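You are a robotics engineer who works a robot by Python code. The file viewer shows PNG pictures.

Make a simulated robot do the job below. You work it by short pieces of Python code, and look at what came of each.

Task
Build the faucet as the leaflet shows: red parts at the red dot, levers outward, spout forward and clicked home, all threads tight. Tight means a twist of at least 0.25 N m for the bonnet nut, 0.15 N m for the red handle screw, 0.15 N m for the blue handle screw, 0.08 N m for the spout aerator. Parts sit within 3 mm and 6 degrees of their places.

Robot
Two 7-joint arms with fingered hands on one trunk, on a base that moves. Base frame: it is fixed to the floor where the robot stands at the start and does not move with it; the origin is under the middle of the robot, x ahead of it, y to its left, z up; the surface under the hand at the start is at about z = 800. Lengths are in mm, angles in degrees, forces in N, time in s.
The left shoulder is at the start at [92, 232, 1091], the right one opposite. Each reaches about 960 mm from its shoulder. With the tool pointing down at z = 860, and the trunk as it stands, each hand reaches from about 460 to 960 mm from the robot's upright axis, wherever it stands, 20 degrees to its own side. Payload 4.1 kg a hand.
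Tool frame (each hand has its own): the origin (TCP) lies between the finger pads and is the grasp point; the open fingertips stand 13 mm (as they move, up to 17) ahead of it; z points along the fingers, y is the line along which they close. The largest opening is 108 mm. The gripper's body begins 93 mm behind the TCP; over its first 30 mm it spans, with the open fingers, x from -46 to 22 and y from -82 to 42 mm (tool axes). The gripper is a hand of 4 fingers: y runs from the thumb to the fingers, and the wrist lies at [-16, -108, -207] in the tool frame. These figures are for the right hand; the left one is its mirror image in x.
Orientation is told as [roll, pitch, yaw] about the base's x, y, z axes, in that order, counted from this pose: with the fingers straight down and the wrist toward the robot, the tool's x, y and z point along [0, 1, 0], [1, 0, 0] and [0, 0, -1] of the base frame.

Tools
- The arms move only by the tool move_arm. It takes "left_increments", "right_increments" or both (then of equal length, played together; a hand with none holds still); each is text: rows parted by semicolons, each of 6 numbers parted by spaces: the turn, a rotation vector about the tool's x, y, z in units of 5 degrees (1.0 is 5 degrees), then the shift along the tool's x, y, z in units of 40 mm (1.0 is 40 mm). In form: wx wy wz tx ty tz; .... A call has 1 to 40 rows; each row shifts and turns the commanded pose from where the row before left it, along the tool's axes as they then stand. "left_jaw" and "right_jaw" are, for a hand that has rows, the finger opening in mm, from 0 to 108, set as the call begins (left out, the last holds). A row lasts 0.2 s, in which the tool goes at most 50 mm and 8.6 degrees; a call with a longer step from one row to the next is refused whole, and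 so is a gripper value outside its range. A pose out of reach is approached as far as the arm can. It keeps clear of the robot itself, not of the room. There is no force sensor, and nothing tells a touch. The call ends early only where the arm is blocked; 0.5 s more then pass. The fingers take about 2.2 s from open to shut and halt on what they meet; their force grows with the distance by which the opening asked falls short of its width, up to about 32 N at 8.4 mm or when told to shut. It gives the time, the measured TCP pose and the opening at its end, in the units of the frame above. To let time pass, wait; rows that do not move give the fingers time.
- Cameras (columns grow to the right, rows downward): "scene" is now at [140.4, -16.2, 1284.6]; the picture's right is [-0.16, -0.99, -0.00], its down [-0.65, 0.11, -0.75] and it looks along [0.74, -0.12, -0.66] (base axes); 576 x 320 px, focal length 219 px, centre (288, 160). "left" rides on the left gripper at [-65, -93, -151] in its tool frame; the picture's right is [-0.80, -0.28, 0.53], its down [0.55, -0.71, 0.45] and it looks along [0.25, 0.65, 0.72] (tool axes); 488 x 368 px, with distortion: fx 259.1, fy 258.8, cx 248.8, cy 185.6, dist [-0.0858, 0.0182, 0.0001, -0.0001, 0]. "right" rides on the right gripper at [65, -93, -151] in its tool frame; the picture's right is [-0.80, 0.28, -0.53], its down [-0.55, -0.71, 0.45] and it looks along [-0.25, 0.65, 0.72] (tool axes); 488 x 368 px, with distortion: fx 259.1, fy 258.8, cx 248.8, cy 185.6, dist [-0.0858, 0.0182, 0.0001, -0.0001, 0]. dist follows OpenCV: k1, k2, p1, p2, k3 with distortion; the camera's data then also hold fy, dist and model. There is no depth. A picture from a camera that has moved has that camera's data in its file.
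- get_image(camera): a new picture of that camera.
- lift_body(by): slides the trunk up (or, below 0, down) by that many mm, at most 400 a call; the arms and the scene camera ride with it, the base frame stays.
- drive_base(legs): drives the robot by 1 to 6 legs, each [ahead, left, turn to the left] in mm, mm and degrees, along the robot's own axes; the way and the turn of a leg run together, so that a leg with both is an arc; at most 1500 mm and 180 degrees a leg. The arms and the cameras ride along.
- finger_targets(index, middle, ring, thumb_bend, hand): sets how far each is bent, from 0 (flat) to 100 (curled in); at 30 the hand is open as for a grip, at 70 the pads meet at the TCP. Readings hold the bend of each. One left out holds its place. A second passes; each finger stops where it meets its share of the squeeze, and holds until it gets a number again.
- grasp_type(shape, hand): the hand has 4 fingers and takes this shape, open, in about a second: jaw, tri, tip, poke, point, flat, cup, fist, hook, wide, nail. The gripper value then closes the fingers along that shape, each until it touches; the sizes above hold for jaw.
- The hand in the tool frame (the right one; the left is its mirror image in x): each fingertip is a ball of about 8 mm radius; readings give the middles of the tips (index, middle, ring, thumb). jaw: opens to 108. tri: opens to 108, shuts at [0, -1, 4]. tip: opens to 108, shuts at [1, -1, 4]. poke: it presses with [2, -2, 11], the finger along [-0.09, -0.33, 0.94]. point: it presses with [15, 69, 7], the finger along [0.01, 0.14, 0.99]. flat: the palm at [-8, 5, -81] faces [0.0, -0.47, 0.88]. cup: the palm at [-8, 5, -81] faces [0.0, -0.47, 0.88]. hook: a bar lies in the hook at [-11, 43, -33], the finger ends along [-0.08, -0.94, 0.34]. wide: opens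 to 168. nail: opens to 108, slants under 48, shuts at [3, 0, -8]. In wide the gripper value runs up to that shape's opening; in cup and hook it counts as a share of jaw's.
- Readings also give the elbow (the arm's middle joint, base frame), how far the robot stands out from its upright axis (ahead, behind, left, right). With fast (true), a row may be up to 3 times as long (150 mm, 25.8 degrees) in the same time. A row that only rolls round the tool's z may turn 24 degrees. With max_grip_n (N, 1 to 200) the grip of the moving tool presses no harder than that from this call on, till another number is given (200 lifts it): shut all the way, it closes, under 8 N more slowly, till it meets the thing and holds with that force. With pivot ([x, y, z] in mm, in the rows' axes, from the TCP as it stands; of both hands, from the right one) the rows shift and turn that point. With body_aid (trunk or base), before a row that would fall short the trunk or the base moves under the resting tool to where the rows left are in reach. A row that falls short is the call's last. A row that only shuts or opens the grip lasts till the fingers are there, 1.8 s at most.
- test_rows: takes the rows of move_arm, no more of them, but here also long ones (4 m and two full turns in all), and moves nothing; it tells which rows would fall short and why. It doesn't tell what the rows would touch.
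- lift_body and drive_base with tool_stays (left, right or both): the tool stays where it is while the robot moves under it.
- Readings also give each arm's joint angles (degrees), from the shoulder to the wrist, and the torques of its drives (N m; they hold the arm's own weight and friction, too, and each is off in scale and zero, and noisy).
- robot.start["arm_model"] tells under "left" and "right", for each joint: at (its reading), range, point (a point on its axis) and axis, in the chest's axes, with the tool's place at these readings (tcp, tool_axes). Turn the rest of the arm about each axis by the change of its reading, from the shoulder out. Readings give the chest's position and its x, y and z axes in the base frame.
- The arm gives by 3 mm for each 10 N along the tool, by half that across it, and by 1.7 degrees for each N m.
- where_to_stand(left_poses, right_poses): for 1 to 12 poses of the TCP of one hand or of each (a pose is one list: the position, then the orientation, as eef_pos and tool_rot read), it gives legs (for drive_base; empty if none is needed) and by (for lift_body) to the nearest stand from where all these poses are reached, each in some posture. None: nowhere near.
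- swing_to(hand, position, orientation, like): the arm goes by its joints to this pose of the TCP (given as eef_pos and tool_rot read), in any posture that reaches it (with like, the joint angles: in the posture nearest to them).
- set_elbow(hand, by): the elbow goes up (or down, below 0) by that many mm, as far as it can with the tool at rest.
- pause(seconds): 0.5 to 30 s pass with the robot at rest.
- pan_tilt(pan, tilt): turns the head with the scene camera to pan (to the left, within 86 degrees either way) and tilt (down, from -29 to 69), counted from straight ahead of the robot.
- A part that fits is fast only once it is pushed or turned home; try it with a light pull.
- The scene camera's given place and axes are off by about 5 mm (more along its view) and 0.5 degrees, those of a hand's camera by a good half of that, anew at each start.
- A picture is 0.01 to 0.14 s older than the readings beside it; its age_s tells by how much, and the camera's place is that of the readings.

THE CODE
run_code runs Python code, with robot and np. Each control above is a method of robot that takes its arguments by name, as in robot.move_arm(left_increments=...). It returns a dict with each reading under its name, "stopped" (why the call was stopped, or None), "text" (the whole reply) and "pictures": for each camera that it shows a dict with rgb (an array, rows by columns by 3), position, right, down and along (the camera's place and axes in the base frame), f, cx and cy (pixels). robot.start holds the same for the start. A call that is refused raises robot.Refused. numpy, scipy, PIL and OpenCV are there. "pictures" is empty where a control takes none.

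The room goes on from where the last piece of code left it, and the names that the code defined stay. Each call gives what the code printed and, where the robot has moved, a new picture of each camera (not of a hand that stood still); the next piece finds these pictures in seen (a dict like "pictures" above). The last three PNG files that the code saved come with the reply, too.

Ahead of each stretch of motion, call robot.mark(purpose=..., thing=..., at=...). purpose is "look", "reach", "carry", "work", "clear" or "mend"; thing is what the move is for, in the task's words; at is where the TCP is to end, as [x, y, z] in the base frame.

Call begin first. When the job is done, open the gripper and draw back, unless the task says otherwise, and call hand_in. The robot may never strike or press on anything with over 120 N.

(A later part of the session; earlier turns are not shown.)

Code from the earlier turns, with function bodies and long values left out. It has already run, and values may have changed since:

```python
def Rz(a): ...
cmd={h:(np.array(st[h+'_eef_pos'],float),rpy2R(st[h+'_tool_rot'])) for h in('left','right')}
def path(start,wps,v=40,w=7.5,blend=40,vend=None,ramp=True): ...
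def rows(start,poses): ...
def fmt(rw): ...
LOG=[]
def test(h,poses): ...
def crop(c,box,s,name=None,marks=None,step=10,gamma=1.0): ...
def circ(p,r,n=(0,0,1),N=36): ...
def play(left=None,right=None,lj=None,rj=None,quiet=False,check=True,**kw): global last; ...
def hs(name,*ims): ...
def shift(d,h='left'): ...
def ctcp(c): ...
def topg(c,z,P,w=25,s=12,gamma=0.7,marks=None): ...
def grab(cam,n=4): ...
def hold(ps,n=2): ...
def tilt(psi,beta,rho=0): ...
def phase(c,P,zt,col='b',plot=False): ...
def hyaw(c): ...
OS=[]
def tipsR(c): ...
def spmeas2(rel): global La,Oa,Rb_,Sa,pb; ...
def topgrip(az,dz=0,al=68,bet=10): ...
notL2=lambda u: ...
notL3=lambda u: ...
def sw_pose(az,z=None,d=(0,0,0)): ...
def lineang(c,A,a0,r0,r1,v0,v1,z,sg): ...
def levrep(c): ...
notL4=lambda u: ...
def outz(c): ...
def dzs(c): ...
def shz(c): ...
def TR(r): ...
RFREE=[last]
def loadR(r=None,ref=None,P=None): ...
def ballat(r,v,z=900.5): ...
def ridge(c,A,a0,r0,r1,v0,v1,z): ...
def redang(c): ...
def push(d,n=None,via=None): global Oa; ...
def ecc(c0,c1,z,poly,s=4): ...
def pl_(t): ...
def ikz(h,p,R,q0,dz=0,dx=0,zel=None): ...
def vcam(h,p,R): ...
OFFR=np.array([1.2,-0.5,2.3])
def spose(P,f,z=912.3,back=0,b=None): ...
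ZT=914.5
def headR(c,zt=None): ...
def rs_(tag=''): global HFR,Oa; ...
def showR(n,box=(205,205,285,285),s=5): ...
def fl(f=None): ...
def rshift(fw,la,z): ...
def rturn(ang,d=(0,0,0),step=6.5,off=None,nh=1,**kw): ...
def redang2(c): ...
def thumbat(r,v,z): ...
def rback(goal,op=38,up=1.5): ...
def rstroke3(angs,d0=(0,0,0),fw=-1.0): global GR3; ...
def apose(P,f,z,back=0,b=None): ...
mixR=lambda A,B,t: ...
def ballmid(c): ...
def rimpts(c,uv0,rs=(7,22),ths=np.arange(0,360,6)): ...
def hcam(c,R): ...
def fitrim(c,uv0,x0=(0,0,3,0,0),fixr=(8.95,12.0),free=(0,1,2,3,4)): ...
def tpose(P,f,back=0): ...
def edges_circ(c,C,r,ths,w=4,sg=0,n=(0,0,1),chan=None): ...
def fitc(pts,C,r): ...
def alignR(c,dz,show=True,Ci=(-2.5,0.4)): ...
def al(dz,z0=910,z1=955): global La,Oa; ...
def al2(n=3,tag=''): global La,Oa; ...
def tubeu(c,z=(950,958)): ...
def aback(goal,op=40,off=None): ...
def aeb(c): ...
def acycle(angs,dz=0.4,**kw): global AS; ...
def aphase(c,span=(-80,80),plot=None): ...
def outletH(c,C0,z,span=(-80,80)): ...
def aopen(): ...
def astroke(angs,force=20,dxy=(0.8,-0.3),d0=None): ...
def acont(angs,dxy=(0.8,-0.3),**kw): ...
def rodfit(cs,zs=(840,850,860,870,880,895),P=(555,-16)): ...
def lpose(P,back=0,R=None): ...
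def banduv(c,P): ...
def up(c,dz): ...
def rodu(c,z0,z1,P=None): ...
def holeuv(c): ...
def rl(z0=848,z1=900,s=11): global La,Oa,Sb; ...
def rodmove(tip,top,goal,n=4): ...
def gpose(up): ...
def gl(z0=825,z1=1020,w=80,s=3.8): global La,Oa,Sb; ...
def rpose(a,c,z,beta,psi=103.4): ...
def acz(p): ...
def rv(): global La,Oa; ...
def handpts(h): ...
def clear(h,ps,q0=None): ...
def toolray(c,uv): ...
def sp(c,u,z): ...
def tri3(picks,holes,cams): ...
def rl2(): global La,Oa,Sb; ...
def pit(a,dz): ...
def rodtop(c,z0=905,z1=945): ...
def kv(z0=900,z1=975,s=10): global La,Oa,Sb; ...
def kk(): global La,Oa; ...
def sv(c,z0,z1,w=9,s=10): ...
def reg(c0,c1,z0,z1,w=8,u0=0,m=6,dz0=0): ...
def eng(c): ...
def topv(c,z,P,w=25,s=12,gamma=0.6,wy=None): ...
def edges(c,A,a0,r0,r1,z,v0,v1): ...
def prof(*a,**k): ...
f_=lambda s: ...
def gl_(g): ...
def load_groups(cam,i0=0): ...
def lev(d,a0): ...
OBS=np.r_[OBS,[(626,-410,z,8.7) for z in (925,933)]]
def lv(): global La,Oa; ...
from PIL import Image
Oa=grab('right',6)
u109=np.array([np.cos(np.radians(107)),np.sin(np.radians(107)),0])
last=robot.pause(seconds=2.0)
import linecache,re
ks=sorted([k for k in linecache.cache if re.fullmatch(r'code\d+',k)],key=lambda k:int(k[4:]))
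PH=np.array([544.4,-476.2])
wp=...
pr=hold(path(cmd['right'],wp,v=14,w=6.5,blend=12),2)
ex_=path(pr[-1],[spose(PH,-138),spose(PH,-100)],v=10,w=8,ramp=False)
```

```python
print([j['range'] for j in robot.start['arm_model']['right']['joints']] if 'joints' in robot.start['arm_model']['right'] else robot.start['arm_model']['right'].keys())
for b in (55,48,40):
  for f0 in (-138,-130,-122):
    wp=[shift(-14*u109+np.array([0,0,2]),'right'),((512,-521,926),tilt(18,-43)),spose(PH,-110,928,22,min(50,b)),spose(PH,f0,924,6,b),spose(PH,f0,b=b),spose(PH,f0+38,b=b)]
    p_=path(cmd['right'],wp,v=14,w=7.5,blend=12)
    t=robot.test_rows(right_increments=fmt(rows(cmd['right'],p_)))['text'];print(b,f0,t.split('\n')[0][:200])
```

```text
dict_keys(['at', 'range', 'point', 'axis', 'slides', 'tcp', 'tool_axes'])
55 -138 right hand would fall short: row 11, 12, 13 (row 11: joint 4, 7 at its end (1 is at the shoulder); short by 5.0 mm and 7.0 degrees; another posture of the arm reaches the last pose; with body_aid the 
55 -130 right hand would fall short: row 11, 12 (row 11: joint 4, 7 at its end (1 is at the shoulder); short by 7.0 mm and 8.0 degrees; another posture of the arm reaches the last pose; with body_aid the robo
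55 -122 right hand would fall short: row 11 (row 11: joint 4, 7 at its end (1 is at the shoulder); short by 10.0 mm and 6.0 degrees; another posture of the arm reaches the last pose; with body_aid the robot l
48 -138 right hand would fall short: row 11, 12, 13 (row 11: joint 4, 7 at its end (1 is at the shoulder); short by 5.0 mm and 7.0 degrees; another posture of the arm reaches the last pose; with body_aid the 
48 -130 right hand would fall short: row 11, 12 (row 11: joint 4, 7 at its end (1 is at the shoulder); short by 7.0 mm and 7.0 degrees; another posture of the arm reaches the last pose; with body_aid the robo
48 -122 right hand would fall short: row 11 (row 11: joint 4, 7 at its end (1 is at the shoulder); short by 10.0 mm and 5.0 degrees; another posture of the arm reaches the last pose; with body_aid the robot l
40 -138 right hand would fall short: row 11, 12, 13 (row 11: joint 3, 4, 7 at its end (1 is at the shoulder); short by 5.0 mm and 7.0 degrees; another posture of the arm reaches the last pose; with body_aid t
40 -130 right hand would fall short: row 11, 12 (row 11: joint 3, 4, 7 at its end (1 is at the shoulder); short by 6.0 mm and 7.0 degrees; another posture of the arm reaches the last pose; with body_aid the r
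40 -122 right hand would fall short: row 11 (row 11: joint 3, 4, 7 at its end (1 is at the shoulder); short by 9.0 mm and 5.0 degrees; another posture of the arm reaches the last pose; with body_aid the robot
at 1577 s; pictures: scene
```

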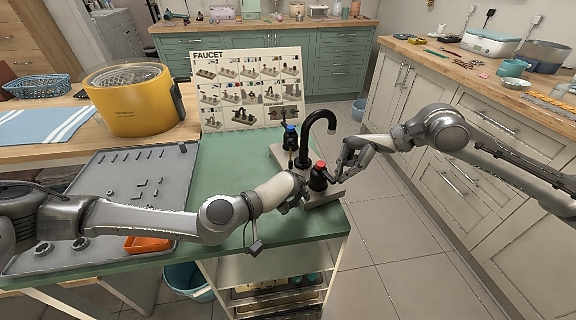

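```python
print(robot.start['arm_model']['right']['range'])
qs=last['right_joint angles']
for t in LOG:
    m=re.search(r'time_s: (12[012]\d\.\d)',t)
    if m and 1205<float(m.group(1))<1230:
        print(m.group(1),*[re.search(k+r': .*',t).group(0) for k in('right_eef_pos','right_tool_rot','right_joint angles','right_elbow','chest position')])
for dz,dx in((0,0),(150,0),(0,-60),(0,-100)):
    for q0,zel in((qs,None),([-2,14,-30,131,-22,-70,100],None)):
        print('dz',dz,'dx',dx)
        q=q0
        for P_ in [cmd['right'],((512,-521,926),tilt(18,-43)),spose(PH,-100,928,22,50),spose(PH,-120,924,6),spose(PH,-138),spose(PH,-100)]:
            q,el,e,m=ikz('right',*P_,q,dz,dx,zel);print('   ',q.round().astype(int),el,e,m)
    print('  left',ikz('left',*cmd['left'],last['left_joint angles'],dz,dx))
```

```text
[[-66.0, 170.0], [-23.0, 147.0], [-147.0, 147.0], [2.0, 144.0], [-164.0, 164.0], [-115.0, 115.0], [-172.0, 172.0]]
1206.3 right_eef_pos: [708.6, -649.9, 826.2] right_tool_rot: [20.1, -25.1, 69.9] right_joint angles: [58.6, 44.3, -16.6, 39.5, 111.3, -99.7, -63.8] right_elbow: [395.5, -745.6, 982.1] chest position: [4.9, -305.3, 1068.0]
1207.2 right_eef_pos: [708.7, -649.5, 826.3] right_tool_rot: [20.1, -25.1, 69.9] right_joint angles: [58.6, 44.3, -16.6, 39.5, 111.4, -99.7, -63.8] right_elbow: [395.5, -745.6, 982.1] chest position: [5.0, -305.1, 1068.0]
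1208.1 right_eef_pos: [708.6, -649.6, 826.2] right_tool_rot: [20.1, -25.0, 69.9] right_joint angles: [58.6, 44.4, -16.6, 39.5, 111.4, -99.7, -63.8] right_elbow: [395.5, -745.6, 982.1] chest position: [5.0, -305.0, 1068.0]
1208.7 right_eef_pos: [709.1, -649.6, 825.8] right_tool_rot: [20.2, -25.0, 69.9] right_joint angles: [58.5, 44.4, -16.6, 39.7, 111.4, -99.6, -63.8] right_elbow: [398.9, -747.2, 979.2] chest position: [4.9, -305.0, 1067.4]
1214.3 right_eef_pos: [497.6, -507.6, 901.4] right_tool_rot: [40.5, 0.2, 27.9] right_joint angles: [27.6, 74.4, -19.9, 131.5, 99.0, -52.4, 37.8] right_elbow: [203.1, -898.5, 991.3] chest position: [2.0, -304.9, 1067.3]
1216.6 right_eef_pos: [500.1, -491.9, 902.3] right_tool_rot: [40.2, 0.2, 27.8] right_joint angles: [29.9, 72.6, -22.2, 132.4, 95.5, -52.8, 41.4] right_elbow: [216.3, -890.3, 988.8] chest position: [2.1, -306.2, 1067.6]
1217.9 right_eef_pos: [500.1, -490.8, 902.6] right_tool_rot: [40.1, 0.3, 27.8] right_joint angles: [30.0, 72.6, -22.4, 132.7, 95.0, -52.9, 41.9] right_elbow: [217.4, -890.0, 989.2] chest position: [2.3, -306.6, 1067.6]
1219.2 right_eef_pos: [500.6, -489.2, 904.0] right_tool_rot: [40.1, 0.3, 27.6] right_joint angles: [30.1, 72.5, -22.6, 133.0, 94.4, -52.8, 42.6] right_elbow: [217.2, -890.2, 988.5] chest position: [2.4, -306.3, 1067.6]
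1220.9 right_eef_pos: [503.2, -497.7, 903.7] right_tool_rot: [40.4, 0.2, 27.9] right_joint angles: [29.3, 73.1, -21.4, 131.5, 97.2, -52.8, 39.6] right_elbow: [213.8, -892.3, 992.5] chest position: [1.8, -305.3, 1067.7]
1223.8 right_eef_pos: [503.6, -497.5, 903.3] right_tool_rot: [40.4, 0.3, 27.8] right_joint angles: [19.7, 64.3, -31.5, 124.7, 85.2, -45.6, 28.7] right_elbow: [191.5, -874.4, 1061.3] chest position: [2.2, -305.8, 1216.8]
1227.7 right_eef_pos: [537.2, -467.3, 925.7] right_tool_rot: [54.9, 0.3, -48.2] right_joint angles: [-2.2, 14.2, -29.6, 133.7, -22.0, -71.3, 100.1] right_elbow: [82.0, -618.9, 842.4] chest position: [1.8, -305.1, 1217.9]
1229.6 right_eef_pos: [544.7, -457.7, 911.9] right_tool_rot: [54.9, 0.3, -48.2] right_joint angles: [-2.4, 13.0, -30.1, 130.8, -23.3, -68.9, 100.7] right_elbow: [80.6, -615.9, 842.7] chest position: [1.8, -305.0, 1217.9]
dz 0 dx 0
    [ 27  70 -17 130  99 -58  36] [ 214. -887.  968.] 0.0 14
    [ 23  73 -13 132  92 -54  49] [ 190. -898.  977.] 0.0 12
    [ 17  56 -12 142  50 -65  88] [ 193. -850.  870.] 0.0 2
    [ 71  86 -99 143  -8 -51 171] [ 245. -888. 1128.] 10.3 1
    [ 18 -22  -4 143 -23 -95  55] [ 199. -391.  740.] 2.4 1
    [  21    7   11  141   42 -101   57] [ 237. -589.  725.] 0.0 3
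dz 0 dx 0
    [ 23  41   4 129  88 -90  37] [ 241. -787.  824.] 0.0 15
    [ 21  46   6 132  84 -84  48] [ 224. -811.  838.] 0.0 12
    [ 18  36  -1 142  50 -84  76] [ 215. -763.  788.] 0.0 2
    [  33  -22   20  143    0 -111   37] [ 268. -391.  775.] 12.8 1
    [ 18 -22  -4 143 -23 -95  55] [ 199. -391.  740.] 2.4 1
    [  21    7   11  141   42 -101   57] [ 237. -589.  725.] 0.0 3
  left (array([ 65.71,  42.13, -93.7 , 115.68, -38.92, -30.54, 110.76]), array([417., 101., 978.]), np.float64(0.0), 28)
dz 150 dx 0
    [ 18  61 -27 123  87 -51  24] [ 187. -866. 1043.] 0.0 21
    [ 12  62 -22 126  80 -47  38] [ 160. -873. 1043.] 0.0 18
    [  3  39 -15 133  39 -57  69] [ 117. -779.  919.] 0.0 11
    [ -3  21 -18 135   8 -63  81] [  79. -670.  856.] 0.0 9
    [ -5   7 -23 131 -20 -66  90] [  61. -578.  836.] 0.0 13
    [  3  40 -20 130  36 -48  72] [ 114. -781.  920.] 0.0 14
dz 150 dx 0
    [ 11  34  -3 122  76 -83  19] [ 171. -753.  913.] 0.0 22
    [  8  35   0 126  72 -79  30] [ 155. -760.  913.] 0.0 18
    [  3  19  -1 133  40 -75  51] [ 121. -666.  858.] 0.0 11
    [ -3   5  -8 136  11 -70  62] [  79. -571.  836.] 0.0 8
    [ -7  -3 -18 132 -18 -65  78] [  55. -513.  836.] 0.0 12
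    [  1  25  -9 130  40 -61  58] [ 105. -704.  871.] 0.0 14
  left (array([ 51.73,  34.71, -92.1 ,  94.61, -73.53, -23.25, 134.66]), array([ 380.,   81., 1031.]), np.float64(0.0), 37)
dz 0 dx -60
    [ 35  64 -22 119  99 -62  31] [ 199. -863.  958.] 0.0 25
    [ 32  67 -19 122  93 -57  45] [ 178. -877.  967.] 0.0 22
    [ 25  52 -15 132  52 -65  83] [ 176. -830.  870.] 0.0 12
    [ 22  39 -20 138  21 -78 102] [ 179. -767.  804.] 0.0 6
    [ 24  28 -28 137  -3 -94 110] [ 197. -695.  767.] 0.0 7
    [ 22  39 -10 131  48 -69  77] [ 175. -770.  804.] 0.0 13
dz 0 dx -60
    [ 30  38   2 118  84 -92  32] [ 224. -761.  831.] 0.0 23
    [ 28  43   2 122  81 -85  43] [ 209. -787.  844.] 0.0 22
    [ 24  33  -2 132  49 -83  71] [ 196. -740.  794.] 0.0 12
    [ 21  23 -11 138  19 -87  87] [ 184. -680.  753.] 0.0 6
    [ 22  14 -20 136  -8 -95  94] [ 185. -614.  733.] 0.0 8
    [ 22  26  -1 131  46 -81  68] [ 187. -698.  763.] 0.0 13
  left (array([ 63.45,  40.94, -86.48, 105.19, -40.46, -19.17, 112.73]), array([355.,  97., 965.]), np.float64(0.0), 39)
dz 0 dx -100
    [ 40  60 -24 111  99 -64  28] [ 189. -844.  956.] 0.0 33
    [ 37  63 -21 114  93 -59  42] [ 169. -859.  963.] 0.0 30
    [ 29  50 -17 125  53 -64  80] [ 163. -816.  874.] 0.0 19
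    [ 26  38 -20 131  22 -76 100] [ 162. -755.  809.] 0.0 13
    [ 27  28 -27 130  -1 -90 110] [ 176. -694.  779.] 0.0 14
    [ 26  39 -12 124  49 -67  75] [ 161. -763.  816.] 0.0 20
dz 0 dx -100
    [ 35  36   1 110  82 -93  28] [ 212. -742.  840.] 0.0 22
    [ 33  40   1 114  79 -86  40] [ 197. -769.  851.] 0.0 29
    [ 28  31  -2 124  49 -82  67] [ 182. -724.  801.] 0.0 20
    [ 25  22  -9 130  20 -85  84] [ 167. -666.  760.] 0.0 14
    [ 25  14 -18 129  -6 -91  94] [ 165. -611.  743.] 0.0 15
    [ 26  25  -2 123  46 -79  65] [ 172. -690.  775.] 0.0 21
  left (array([ 60.98,  38.77, -80.51,  97.77, -39.8 , -11.45, 110.53]), array([312.,  88., 948.]), np.float64(0.0), 46)
at 1577 s; pictures: none, as the robot has not moved
```

```python
robot.mark(purpose='mend',thing='red handle screw (slacken it to straighten the red lever)',at=[505,-523,912])
r=play(right=path(cmd['right'],[shift(-16*u109+np.array([0,0,3]),'right')],v=8))
last=robot.lift_body(by=150,tool_stays='both');LOG.append(last['text'])
for k in ('stopped','left_eef_pos','left_tool_rot','left_fingertips','left_elbow','right_eef_pos','right_tool_rot','right_joint angles','chest position'):print(k,last[k])
RFREE.append(last);print(cmd['left'][0],cmd['right'][0])
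lv()
```

```text
right t 1578.9 pos [ 503.4 -519.2  904.4] rot [39.9, -0.1, 30.4] err [-0.85 -0.46  0.1 ] [-0.04 -0.14  0.4 ] open 0.1 q [ 26  71 -16 128 102 -58  32] 
stopped None
left_eef_pos [502.9, -427.0, 839.7]
left_tool_rot [-0.1, -42.4, -62.3]
left_fingertips [[-2.2, 0.9, 2.7], [7.8, -4.4, -50.6], [27.0, -7.6, -59.4], [-5.5, -3.6, -44.1]]
left_elbow [354.3, 91.6, 998.4]
right_eef_pos [503.0, -518.8, 904.2]
right_tool_rot [39.9, -0.1, 30.4]
right_joint angles [17.3, 62.6, -25.0, 121.9, 90.9, -51.7, 20.7]
chest position [1.3, -304.6, 1217.3]
[ 506.12 -427.6   831.06] [ 504.25 -518.74  904.3 ]
screw 12.7 [ 545.9 -474.3] lever [199.0, 199.6, 199.2, 198.8, 199.8] deck [14.0] R [-0.  0. -0. -0.  0.  0.] L [  6.8  -4.7 -25.    0.   -0.1   0.7]
at 1582 s; pictures: scene, right, a.png
```

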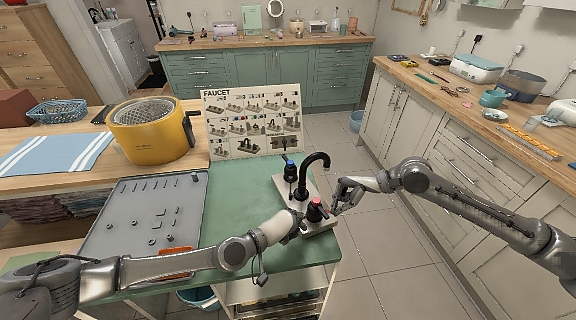

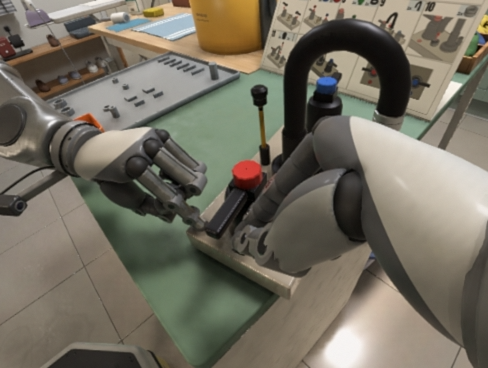

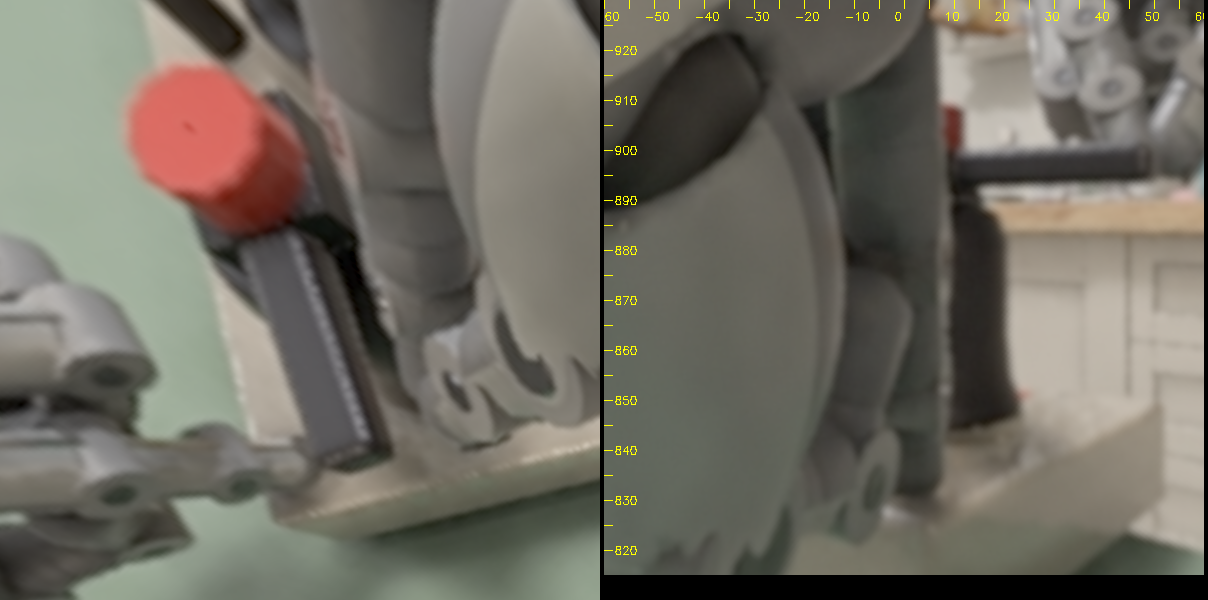

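```python
PH=np.array([544.6,-474.6]);PRd=PH.copy()
wp=[((513,-521,926),tilt(18,-43)),spose(PH,-110,928,22,50),spose(PH,-138,926,6)]
pr=hold(path(cmd['right'],wp,v=14,w=6.5,blend=20),2);print(len(pr));test('right',pr)
robot.mark(purpose='mend',thing='red handle screw',at=wp[-1][0].round().tolist())
r=play(right=pr,rj=40);RFREE.append(r)
print(last['right_fingertips'],last['right_elbow'],last['left_eef_pos'],last['left_fingertips'][0])
rs_('above');T=tipsR(Oa);print(T[[0,3]])
hs('a.png',crop(Oa,(160,150,340,310),5,marks=[T[[0,3]],(circ(np.r_[PH,ZT],12.1),(0,255,0))],gamma=0.7))
```

```text
17
every row is in reach
right fingertips at the last pose, as now bent (base frame): [[543.0, -481.0, 926.0], [494.0, -518.0, 956.0], [479.0, -527.0, 945.0], [536.0, -475.0, 927.0]]
right t 1586.5 pos [ 537.9 -480.8  926.8] rot [55.1, 0.0, -47.4] err [-0.66 -0.09  0.46] [ 0.07 -0.07  0.6 ] open 40.3 q [ -4  13 -26 134 -19 -69  95] 
[[-0.2, 27.6, 3.9], [-9.3, -3.4, -50.6], [-27.2, -6.8, -59.4], [-1.6, -27.4, 3.7]] [70.2, -611.9, 842.8] [505.3, -427.6, 839.7] [-1.9, 0.3, 2.9]
above phi -137.5 phase (13.7, 0.146, array([ 543.7, -474.9])) in hand 1.2 head-balls fwd,lat [ 6.7 -1.5] ball z [924.5 923.6] meas z 926.8 open 40.3 R [-0.  0. -0. -0.  0. -0.] L [  3.9  -3.2 -24.5]
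[[ 558.63 -500.49  924.54]
 [ 520.79 -460.57  923.61]]
at 1586 s; pictures: scene, right, a.png
```

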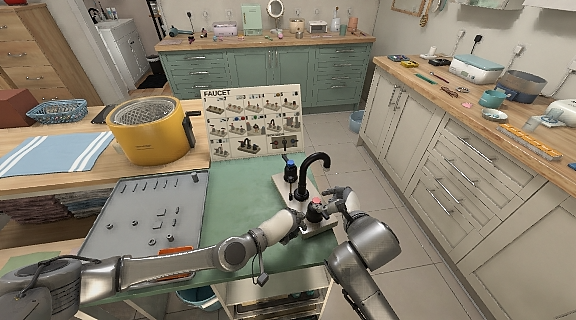

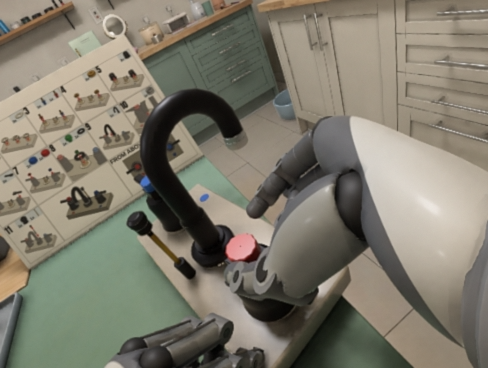

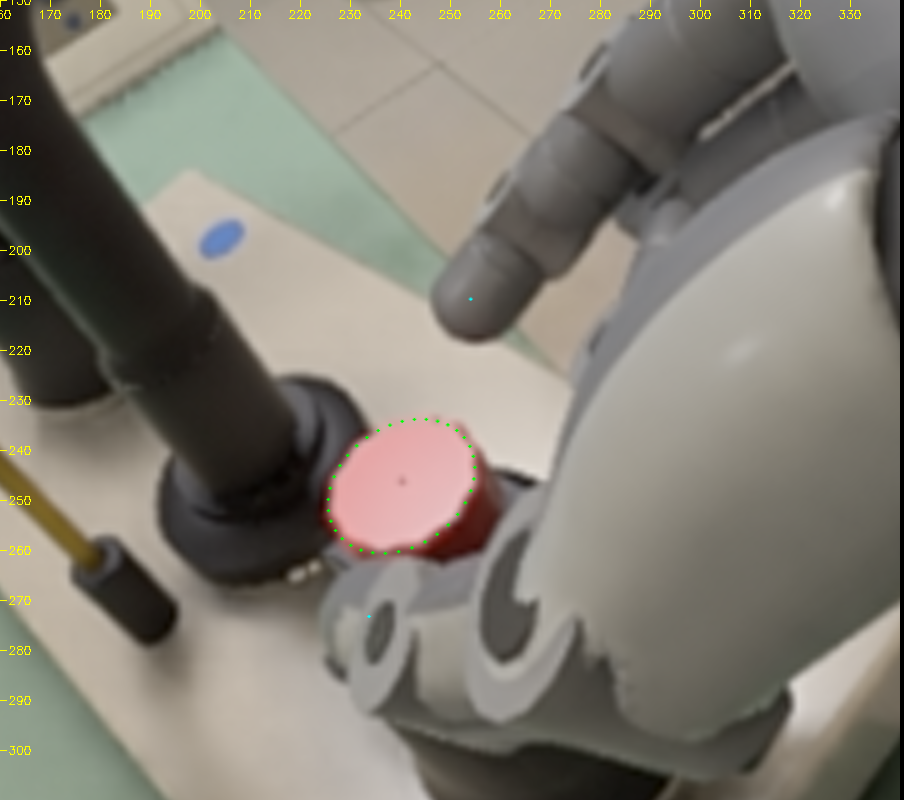

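```python
d=rshift(7.8,-1.8,-13.5);t=shift(d,'right');robot.mark(purpose='mend',thing='red handle screw',at=t[0].round().tolist())
r=play(right=hold(path(cmd['right'],[shift(d*[0.82,0.82,0.3],'right'),t],v=5,blend=5),1));RFREE.append(r)
rs_();showR(1,(180,180,320,310),6)
```

```text
right t 1588.2 pos [ 541.4 -475.1  914.4] rot [55.1, 0.1, -47.4] err [-1.76 -0.95  1.56] [ 0.14 -0.01  0.6 ] open 40.3 q [ -4  12 -26 132 -20 -67  96] 
 phi -137.6 phase (12.2, 0.212, array([ 543.7, -474.2])) in hand 29.8 head-balls fwd,lat [-0.4  0.6] ball z [910.7 909.6] meas z 914.4 open 40.3 R [-0.  0. -0. -0.  0. -0.] L [  4.3  -2.8 -24.4]
at 1588 s; pictures: scene, right, a.png
```

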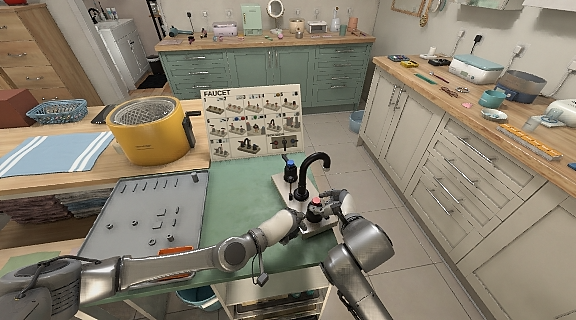

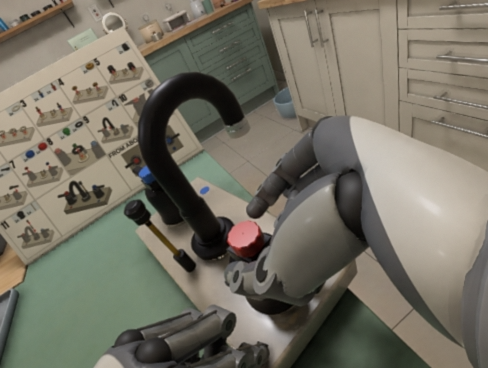

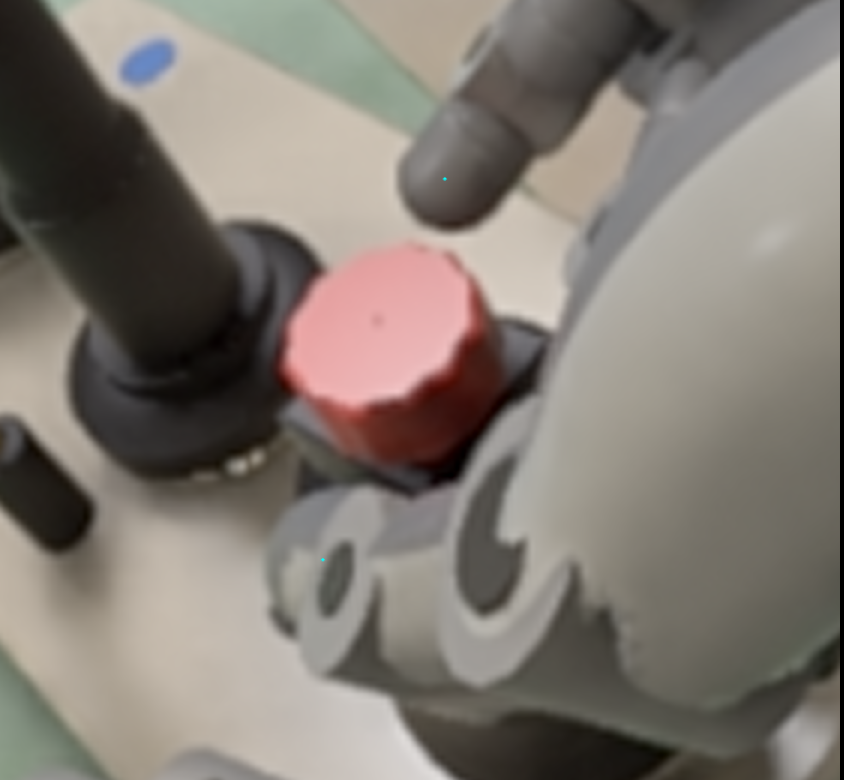

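```python
robot.mark(purpose='mend',thing='red handle screw (slacken)',at=cmd['right'][0].round().tolist())
play(right=hold([shift(rshift(0.3,0,-0.3),'right')],2),rj=0,max_grip_n=200,quiet=True);print(last['right_fingertips']);rs_('grip');n0=len(OS);G0=cmd['right']
rturn(13);rs_('+13');print(last['right_fingertips'])
showR(2,(200,200,300,290),6)
```

```text
[[0.6, 18.5, 3.9], [-9.5, -4.0, -60.4], [-27.1, -6.4, -68.4], [0.9, -17.4, 2.0]]
grip phi -137.5 phase (12.0, 0.194, array([ 543.5, -474.5])) in hand 29.5 head-balls fwd,lat [-0.5  0.2] ball z [911.2 912.5] meas z 914.2 open 18.4 R [ 0.4  1.   2.2  0.   0.  -0.1] L [  4.7  -3.7 -25.9]
+13 phi -125.5 phase (15.7, 0.129, array([ 543.6, -475.3])) in hand 21.2 head-balls fwd,lat [-0.6  0.2] ball z [910.3 911. ] meas z 913.8 open 17.7 R [ 0.4  3.9  3.3 -0.2 -0.1 -0.2] L [  4.1  -2.6 -25.1]
[[-0.4, 17.2, 5.0], [-9.3, -3.4, -63.3], [-26.5, -6.1, -71.1], [-0.2, -17.0, 3.9]]
at 1591 s; pictures: scene, right, a.png
```

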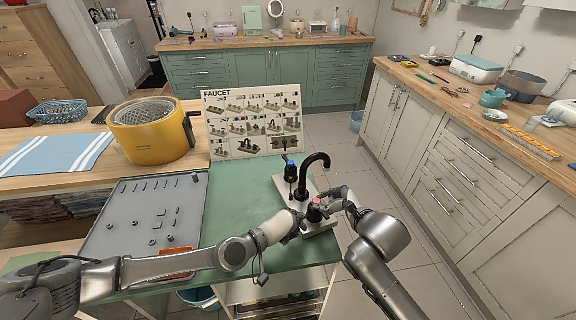

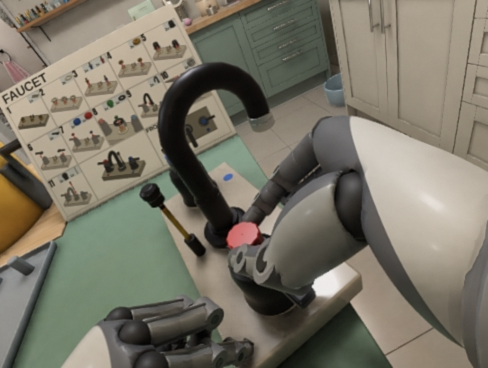

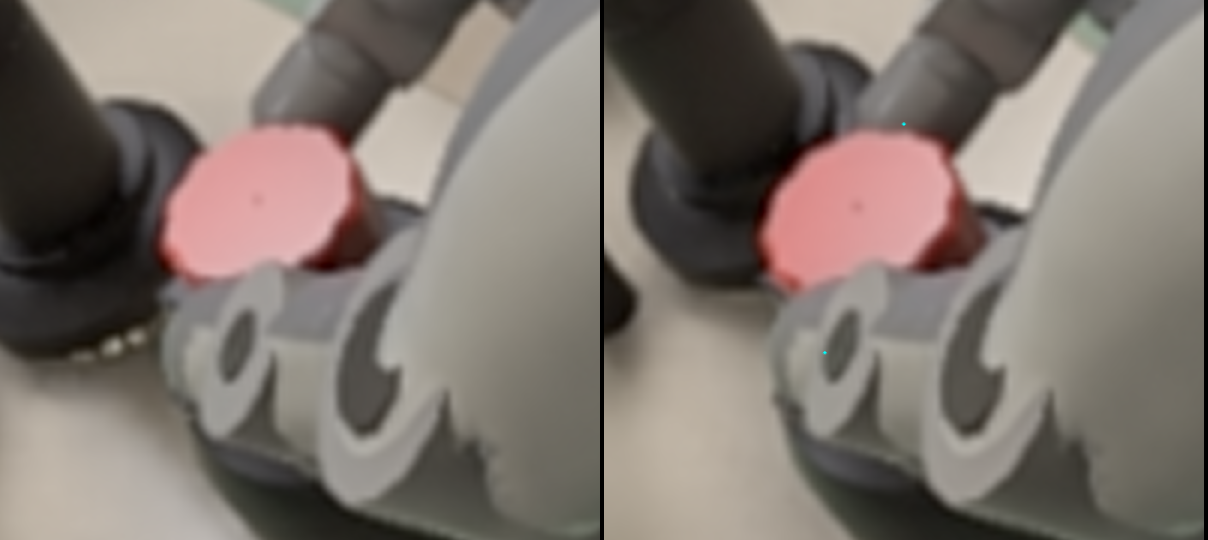

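```python
rturn(13,rshift(0.2,0,-0.3));rs_('+26');print(last['right_fingertips'])
rturn(12,rshift(np.clip(0.4*(HFR[0]+1.2),-.6,.6),0,0));rs_('+38');print(last['right_fingertips'])
showR(3,(200,200,300,290),4)
Image.fromarray(topg(Oa,902,(520,-485),45,9,0.6)).save('b.png')
```

```text
+26 phi -112.2 phase (18.3, 0.182, array([ 543.3, -476. ])) in hand 10.5 head-balls fwd,lat [ 2.2 -0.8] ball z [909.8 910.5] meas z 913.4 open 17.3 R [ 2.7 13.5 -0.2 -0.1  0.  -0.2] L [  3.6  -5.1 -26.2]
[[-0.4, 17.2, 5.0], [-9.3, -3.4, -63.3], [-26.5, -6.1, -71.1], [-0.2, -17.0, 3.9]]
+38 phi -100.1 phase (17.6, 0.148, array([ 546.4, -474.5])) in hand 27.7 head-balls fwd,lat [0.1 0.4] ball z [913.5 912. ] meas z 913.3 open 21.6 R [-1.4  8.  -0.8 -0.1 -0.2 -0.2] L [  5.1  -4.1 -26.7]
[[1.5, 18.6, 3.9], [-9.5, -4.4, -56.2], [-26.8, -7.6, -63.8], [-1.0, -17.8, 2.6]]
Traceback (most recent call last):
  File "code642", line 4, in <module>
    Image.fromarray(topg(Oa,902,(520,-485),45,9,0.6)).save('b.png')
                    ~~~~^^^^^^^^^^^^^^^^^^^^^^^^^^^^
  File "code55", line 5, in topg
    im=top(d,z,(P[0]-w,P[0]+w),(P[1]-w,P[1]+w),s,grid=10)
TypeError: 'numpy.ndarray' object is not callable
at 1594 s; pictures: scene, right, a.png
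```

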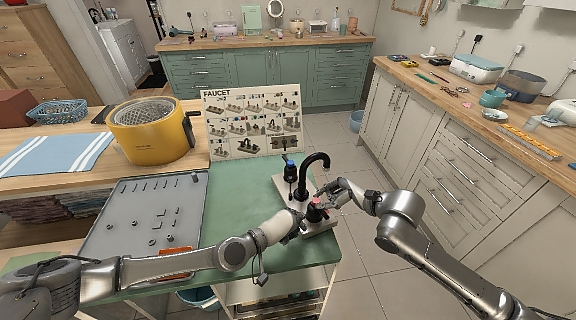

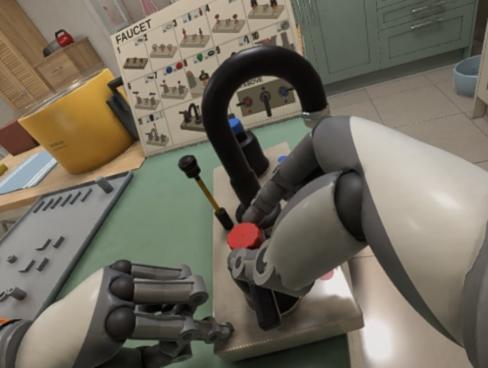

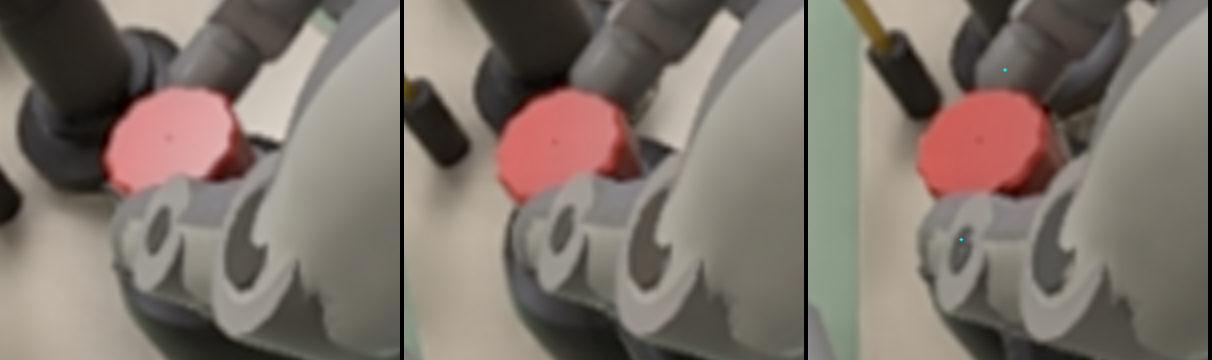

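```python
Oa=grab('right',12);C=headR(Oa)[2];print(headR(Oa))
print(edges(Oa,C,199,40,58,902.5,-16,12))
print(edges(Oa,C,104,-45,45,831,42,62))
print(edges(Oa,C,14,-45,20,831,55,75))
hs('a.png',topv(Oa,902.5,(520,-485),50,6),crop(Oa,(200,190,320,350),5,step=0,gamma=0.6))
# earlier slackening, for comparison
for c in OS:
    pass
print(len(OS))
for i,c in enumerate(OS[-40:]):
    try:
        p_,R_=ctcp(c);y=hyaw(c);P_=p_+R_@OFFR;ph=phase(c,P_[:2],ZT,'r');print(len(OS)-40+i,p_.round(1),round(y,1),ph[:3])
    except Exception as e: print(i,'x')
```

```text
(17.4, 0.147, array([ 546.4, -474.5]), 12.4, 155)
[(-5.9, -1.0, 198.4, 0.39), (5.1, -1.0, 201.0, 0.23), (6.8, 1.0, 200.6, 0.15), (8.5, -1.0, 198.8, 0.27)]
[(53.5, -1.0, 103.8, 0.06), (56.2, 1.0, 103.6, 0.19)]
[(55.9, -1.0, nan, nan), (61.1, -1.0, nan, nan), (63.3, 1.0, nan, nan), (64.8, -1.0, nan, nan), (69.5, -1.0, nan, nan), (73.4, 1.0, nan, nan)]
102
62 [ 657.6 -531.5  938.1] -55.3 (1.1, 0.598, array([ 675.2, -518.6]))
63 [ 657.5 -530.2  939.4] -55.2 (22.2, 0.255, array([ 677. , -517.5]))
64 [ 659.3 -526.6  940.2] 1.0 (7.0, 0.604, array([ 653.9, -502.1]))
65 [ 658.2 -524.4  939.2] 57.3 (13.0, 0.247, array([ 642.1, -525.9]))
66 [ 656.9 -532.6  939.3] -55.3 (nan, nan, array([ 667.4, -522.6]))
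67 [ 656.9 -533.   939. ] -55.2 (nan, nan, array([ 667.1, -518.4]))
68 [ 658.5 -531.6  938.6] -24.1 (nan, nan, array([ 656.1, -536.9]))
69 [ 659.7 -528.6  940. ] 7.1 (13.9, 0.272, array([ 648.7, -502.8]))
70 [ 660.1 -527.1  939.4] 39.0 (3.5, 0.119, array([ 644.6, -519.1]))
71 [ 656.5 -534.2  938.5] -54.7 (14.0, 0.942, array([ 672.8, -520.1]))
72 [ 654.4 -531.1  938.3] -54.7 (nan, nan, array([ 675.5, -517. ]))
73 [ 655.1 -529.7  939.6] -17.9 (25.7, 0.099, array([ 646.7, -523. ]))
74 [ 655.8 -523.2  940.9] 19.0 (17.0, 0.647, array([ 639.7, -517. ]))
75 [ 662.  -539.5  937.1] -55.1 (7.1, 0.215, array([ 678.9, -523.7]))
76 [ 658.5 -539.2  937.1] -54.9 (nan, nan, array([ 667.3, -523.9]))
77 [ 660.  -542.3  936.3] -54.9 (nan, nan, array([ 677.6, -524.3]))
78 [ 659.8 -541.9  936.2] -54.9 (27.7, 0.16, array([ 675.4, -521.9]))
79 [ 660.6 -541.4  936.1] -36.8 (nan, nan, array([ 657.9, -547.4]))
80 [ 661.4 -541.7  934.8] -19.0 (13.4, 0.316, array([ 653. , -548.5]))
81 [ 663.1 -539.3  935.2] 6.1 (nan, nan, array([ 651.8, -518.2]))
82 [ 663.9 -536.9  934.9] 31.2 (21.5, 0.176, array([ 646.9, -523.1]))
83 [ 663.2 -535.6  936.4] 56.4 (5.0, 0.152, array([ 645.7, -537.5]))
84 [ 661.  -541.9  938.5] -55.0 (nan, nan, array([ 678. , -523.7]))
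85 [ 661.1 -543.   936.7] -55.0 (28.6, 0.242, array([ 679.4, -525.2]))
86 [ 662.5 -540.6  935.2] -36.7 (16.9, 0.448, array([ 659.8, -540.7]))
87 [ 662.1 -538.7  935.6] -18.9 (20.9, 0.139, array([ 658.5, -539.3]))
88 [ 663.9 -538.4  934.7] -1.2 (15.2, 0.136, array([ 653.3, -516.1]))
89 [ 664.  -536.4  933.8] 16.9 (16.1, 0.151, array([ 647.7, -516.6]))
90 [ 662.8 -535.2  936.2] 35.0 (29.1, 0.503, array([ 647.1, -526.1]))
91 [ 663.8 -537.   935.7] 53.1 (15.5, 0.054, array([ 647.5, -537.7]))
92 [ 661.8 -542.3  937.4] -54.9 (5.1, 0.096, array([ 679.8, -524.7]))
93 [ 661.9 -542.3  936.8] -54.8 (27.7, 0.236, array([ 679.6, -524.7]))
94 [ 661.9 -541.3  935.5] -42.3 (nan, nan, array([ 672.1, -534.1]))
95 [ 663.8 -536.7  935.6] -29.2 (nan, nan, array([ 658.6, -541.2]))
96 [ 537.7 -482.2  927. ] -47.5 (13.8, 0.152, array([ 543.8, -474.9]))
97 [ 541.6 -475.1  913.1] -47.6 (12.2, 0.212, array([ 543.7, -474.2]))
98 [ 541.3 -475.5  912.9] -47.5 (12.1, 0.194, array([ 543.5, -474.5]))
99 [ 541.7 -477.5  913.5] -35.5 (15.1, 0.115, array([ 543.6, -475.3]))
100 [ 541.8 -481.5  912.9] -22.2 (18.4, 0.182, array([ 543.3, -476. ]))
101 [ 545.1 -477.3  914.4] -10.1 (17.7, 0.145, array([ 546.4, -474.5]))
at 1594 s; pictures: a.png
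```

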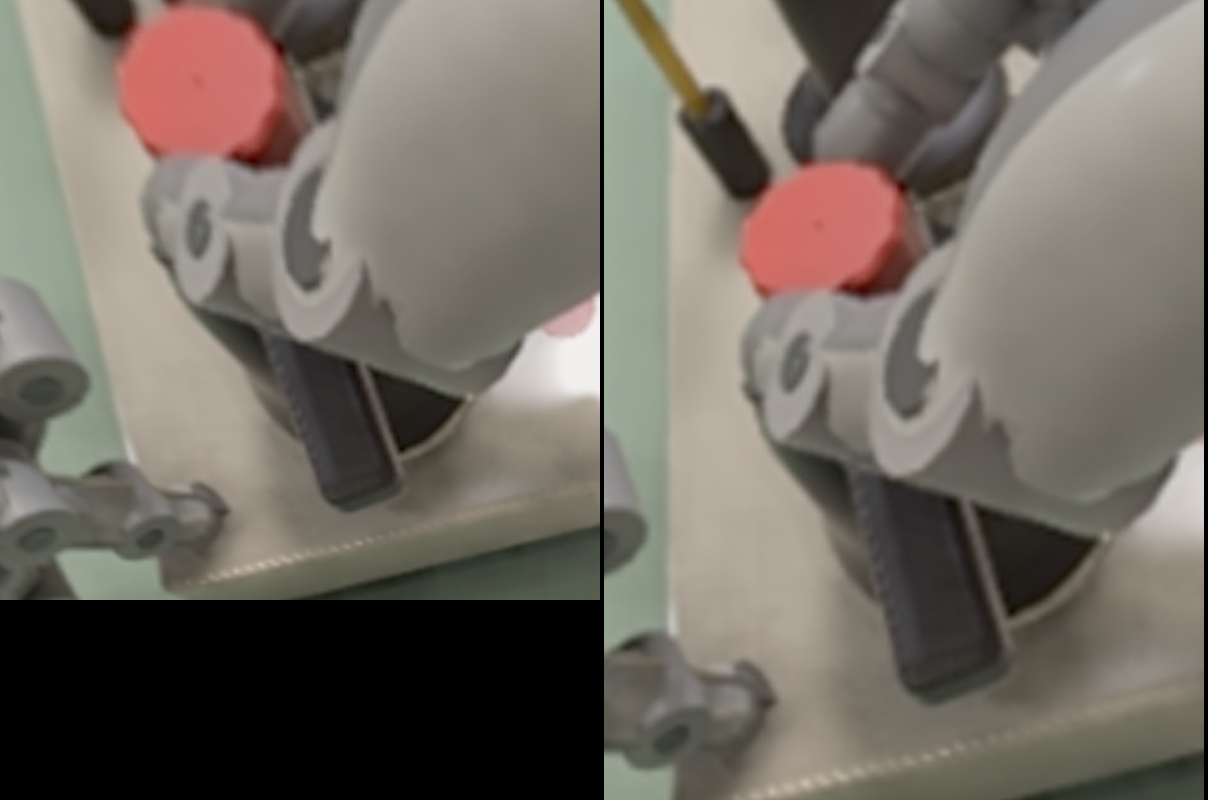

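```python
for i,c in enumerate(OS[:62]):
    try:
        p_,R_=ctcp(c);y=hyaw(c);P_=p_+R_@OFFR
        if abs(p_[0]-544)<12 and abs(p_[1]+460)<14:
            ph=phase(c,P_[:2],ZT,'r');print(i,p_.round(1),round(y,1),ph[:3])
    except Exception as e: print(i,'x')
for t in LOG:
    m=re.search(r'time_s: (\d+\.\d)',t)
    if m and 1227<float(m.group(1))<1285:
        print(m.group(1),*[re.search(k+r': (.*)',t).group(1) for k in('right_eef_pos','right_tool_rot','right_opening')])
```

```text
20 [ 544.7 -459.7  912.1] -48.3 (9.0, 0.142, array([ 543.6, -458.7]))
21 [ 543.5 -460.4  914.5] -48.4 (9.9, 0.121, array([ 544.6, -459.4]))
22 [ 545.6 -459.7  913.2] -35.9 (14.8, 0.14, array([ 545.6, -458.8]))
23 [ 545.2 -460.3  912.6] -22.5 (29.2, 0.147, array([ 544.7, -459.9]))
24 [ 546.3 -460.2  912.3] -10.5 (10.5, 0.19, array([ 545.5, -460. ]))
25 [ 545.6 -459.2  914.7] -10.3 (6.7, 0.112, array([ 546.3, -458.4]))
26 [ 545.6 -458.8  914.2] -10.3 (7.5, 0.208, array([ 546.3, -458.4]))
27 [ 544.  -459.3  912.6] -22.8 (2.3, 0.176, array([ 545.3, -459.5]))
28 [ 542.7 -458.6  912.4] -35.6 (22.2, 0.145, array([ 543.8, -458.6]))
29 [ 544.1 -455.6  912.7] -48.6 (17.6, 0.073, array([ 544.8, -458.1]))
30 [ 544.3 -459.4  913.7] -10.4 (19.9, 0.129, array([ 544.9, -458.3]))
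31 [ 545.6 -461.5  914. ] -10.2 (20.0, 0.136, array([ 546.1, -459.4]))
32 [ 544.1 -460.5  913.4] -22.6 (22.2, 0.051, array([ 545.8, -458.7]))
33 [ 543.1 -459.2  913.5] -35.3 (16.4, 0.147, array([ 545.7, -457.8]))
34 [ 542.8 -459.   913.1] -48.1 (9.0, 0.216, array([ 544.6, -458.6]))
35 [ 546.4 -458.2  912.7] -10.4 (9.9, 0.123, array([ 546.1, -458.9]))
36 [ 545.  -459.1  913.9] -10.3 (11.1, 0.181, array([ 546.5, -458.7]))
37 [ 543.2 -458.9  912.4] -22.3 (9.7, 0.143, array([ 544.4, -460.1]))
38 [ 543.5 -454.9  912.1] -35.0 (10.7, 0.164, array([ 544.1, -458.2]))
39 [ 547.7 -452.6  912.6] -48.1 (7.3, 0.154, array([ 546.8, -458.3]))
40 [ 545.  -459.4  912.3] -10.5 (10.9, 0.125, array([ 545.8, -459.2]))
41 [ 544.9 -463.2  914.4] -10.2 (11.8, 0.171, array([ 546.1, -460. ]))
42 [ 543.  -463.5  913.1] -22.4 (10.2, 0.208, array([ 544.7, -458.7]))
43 [ 541.  -463.2  912.7] -35.0 (6.8, 0.187, array([ 544.3, -458.3]))
44 [ 543.7 -459.9  912.9] -48.2 (6.8, 0.18, array([ 545.3, -458.9]))
1227.7 [537.2, -467.3, 925.7] [54.9, 0.3, -48.2] 39.6
1229.6 [544.7, -457.7, 911.9] [54.9, 0.3, -48.2] 39.6
1230.5 [544.4, -458.3, 914.0] [54.9, 0.2, -48.2] 17.3
1231.6 [544.5, -459.0, 914.3] [54.8, 0.3, -35.7] 15.1
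1232.7 [544.7, -458.8, 914.1] [55.0, 0.3, -22.5] 14.9
1233.8 [545.7, -458.0, 913.6] [55.2, 0.3, -10.4] 15.0
1235.7 [545.5, -458.4, 913.2] [55.1, 0.4, -10.2] 45.0
1238.2 [528.5, -497.8, 900.9] [55.1, 0.3, -10.3] 43.7
1240.1 [525.6, -490.5, 902.8] [54.8, 0.3, -9.8] 42.5
1241.6 [525.5, -489.0, 903.9] [54.9, 0.3, -9.9] 41.8
1243.7 [536.2, -500.7, 921.5] [55.1, 0.3, -10.1] 42.7
1245.8 [543.7, -459.3, 914.2] [55.1, 0.3, -10.1] 42.7
1246.7 [543.7, -458.8, 913.7] [55.2, 0.4, -10.2] 22.3
1247.9 [543.2, -457.1, 912.1] [54.8, 0.2, -22.6] 15.6
1249.0 [542.8, -456.7, 912.1] [55.2, 0.4, -35.5] 16.0
1250.1 [544.3, -455.8, 912.8] [55.0, 0.3, -48.5] 15.9
1252.0 [542.5, -458.4, 912.2] [55.0, 0.4, -49.0] 39.7
1253.9 [543.8, -459.1, 912.8] [55.2, 0.2, -10.3] 39.6
1254.8 [543.5, -459.5, 913.7] [55.2, 0.1, -10.3] 20.9
1255.9 [543.3, -459.9, 913.0] [55.1, 0.2, -22.6] 17.5
1257.0 [542.6, -458.4, 911.6] [55.2, 0.2, -35.3] 17.5
1258.1 [542.4, -457.6, 913.6] [55.1, 0.1, -48.0] 17.3
1259.8 [544.1, -456.5, 910.1] [54.9, 0.3, -48.8] 40.3
1261.7 [545.7, -458.1, 911.6] [55.2, 0.1, -10.2] 37.2
1262.6 [544.2, -458.0, 912.4] [55.2, 0.2, -10.2] 21.9
1264.0 [542.8, -457.2, 912.2] [54.9, 0.3, -22.3] 16.8
1265.1 [543.7, -454.6, 913.6] [55.0, 0.6, -34.9] 16.1
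1266.2 [545.7, -451.8, 911.9] [55.0, 0.4, -47.9] 15.6
1268.1 [541.5, -459.9, 912.4] [54.9, 0.3, -48.8] 43.7
1270.0 [545.2, -459.2, 911.3] [55.2, 0.3, -10.4] 42.2
1271.1 [544.7, -461.8, 913.8] [55.3, 0.3, -10.3] 19.2
1272.2 [542.1, -464.0, 913.2] [55.2, 0.5, -22.4] 16.2
1273.3 [540.1, -462.6, 912.0] [55.1, 0.3, -34.9] 16.7
1274.4 [541.8, -458.2, 911.6] [55.1, 0.2, -48.0] 16.3
1279.6 [517.4, -281.4, 1001.4] [38.5, 0.3, 18.0] 42.0
1282.0 [515.6, -281.4, 854.2] [38.5, 0.3, 18.0] 42.0
1283.4 [512.4, -265.5, 819.4] [38.3, 0.4, 10.3] 36.9
1284.1 [512.5, -263.1, 815.6] [38.2, 0.3, 10.3] 36.8
at 1594 s; pictures: none, as the robot has not moved
```

```python
robot.mark(purpose='mend',thing='red handle screw (slacken)',at=G0[0].round().tolist())
Gd=(G0[0]+Rz(-48)@np.array([0,2.4,0])+[0,0,-0.3],G0[1])
rback(Gd,op=40);rs_('open');showR(1,(180,180,320,310),6)
```

```text
open phi -138.0 phase (16.9, 0.162, array([ 542.4, -474.6])) in hand 4.9 head-balls fwd,lat [-3.8  0.1] ball z [909.9 909. ] meas z 912.3 open 41.9 R [-0.  0. -0. -0.  0. -0.] L [  4.1  -4.2 -26.2]
at 1597 s; pictures: scene, right, a.png
```

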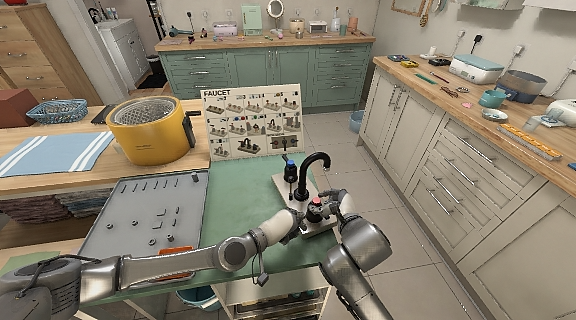

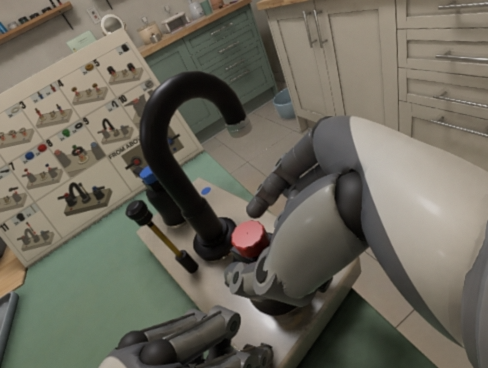

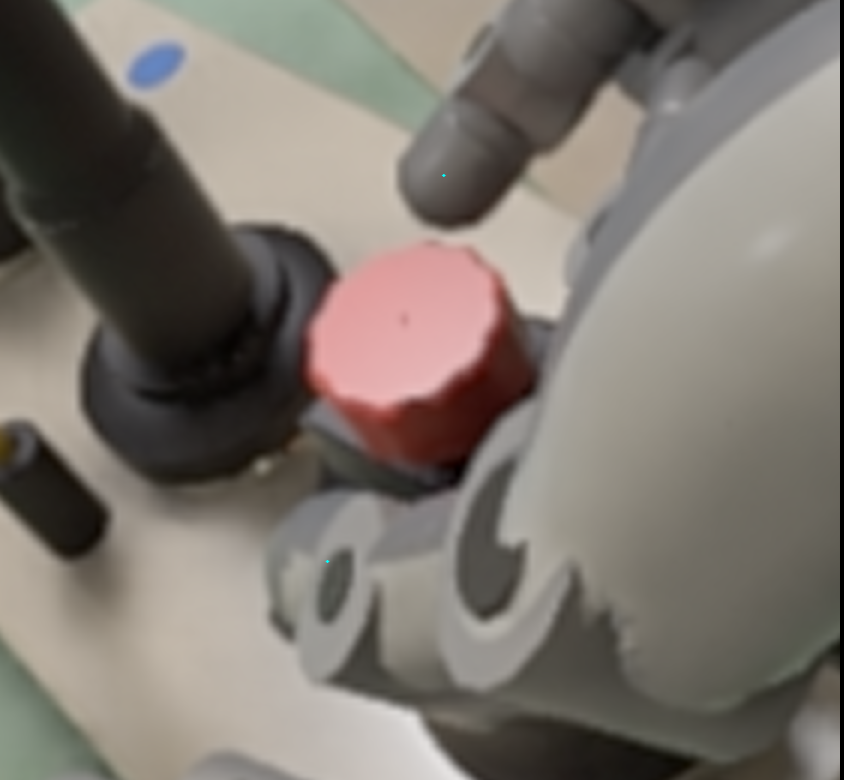

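```python
robot.mark(purpose='mend',thing='red handle screw (slacken)',at=cmd['right'][0].round().tolist())
play(right=hold([shift(rshift(-0.8,0,0.6),'right')],2),rj=0,max_grip_n=200,quiet=True);rs_('grip');print(np.array(last['right_fingertips'])[[0,3]].tolist());G0=cmd['right']
def fb(fw=-2.5):
    z=(tipsR(Oa)[[0,3],2].mean()+last['right_eef_pos'][2]-3)/2
    return rshift(np.clip(0.4*(HFR[0]-fw),-.7,.7),np.clip(0.3*(HFR[1]-0.3),-.5,.5),np.clip(0.5*(910.5-z),-.7,.7))
for a in (13,13):
    rturn(a,fb());rs_(str(a));print('      ',np.array(last['right_fingertips'])[[0,3]].tolist())
    if np.hypot(*loadR()[:2])>12: break
showR(3,(200,200,300,290),4)
```

```text
grip phi -138.0 phase (17.1, 0.161, array([ 544.9, -474.7])) in hand 5.1 head-balls fwd,lat [-3.1  0. ] ball z [910.8 910.8] meas z 913.5 open 20.7 R [-1.8  0.9  0.  -0.1 -0.1 -0.3] L [  3.9  -2.9 -25.3]
[[0.1, 19.7, 4.9], [-1.2, -18.9, 3.0]]
13 phi -125.2 phase (23.7, 0.179, array([ 545.1, -473.3])) in hand 28.9 head-balls fwd,lat [-5.5  1.3] ball z [911.5 910.7] meas z 912.3 open 17.1 R [-3.  -1.6  1.3 -0.2 -0.1 -0.3] L [  4.2  -1.7 -25.5]
       [[1.8, 15.7, 4.3], [0.2, -17.1, 3.2]]
13 phi -112.2 phase (7.6, 0.174, array([ 545.2, -476.1])) in hand 29.8 head-balls fwd,lat [-5.2  2.1] ball z [912.3 911.6] meas z 912.3 open 17.0 R [-1.1 -2.6  1.  -0.3 -0.2 -0.6] L [  3.6  -2.  -25.7]
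       [[1.8, 15.7, 4.3], [0.2, -17.1, 3.2]]
at 1600 s; pictures: scene, right, a.png
```

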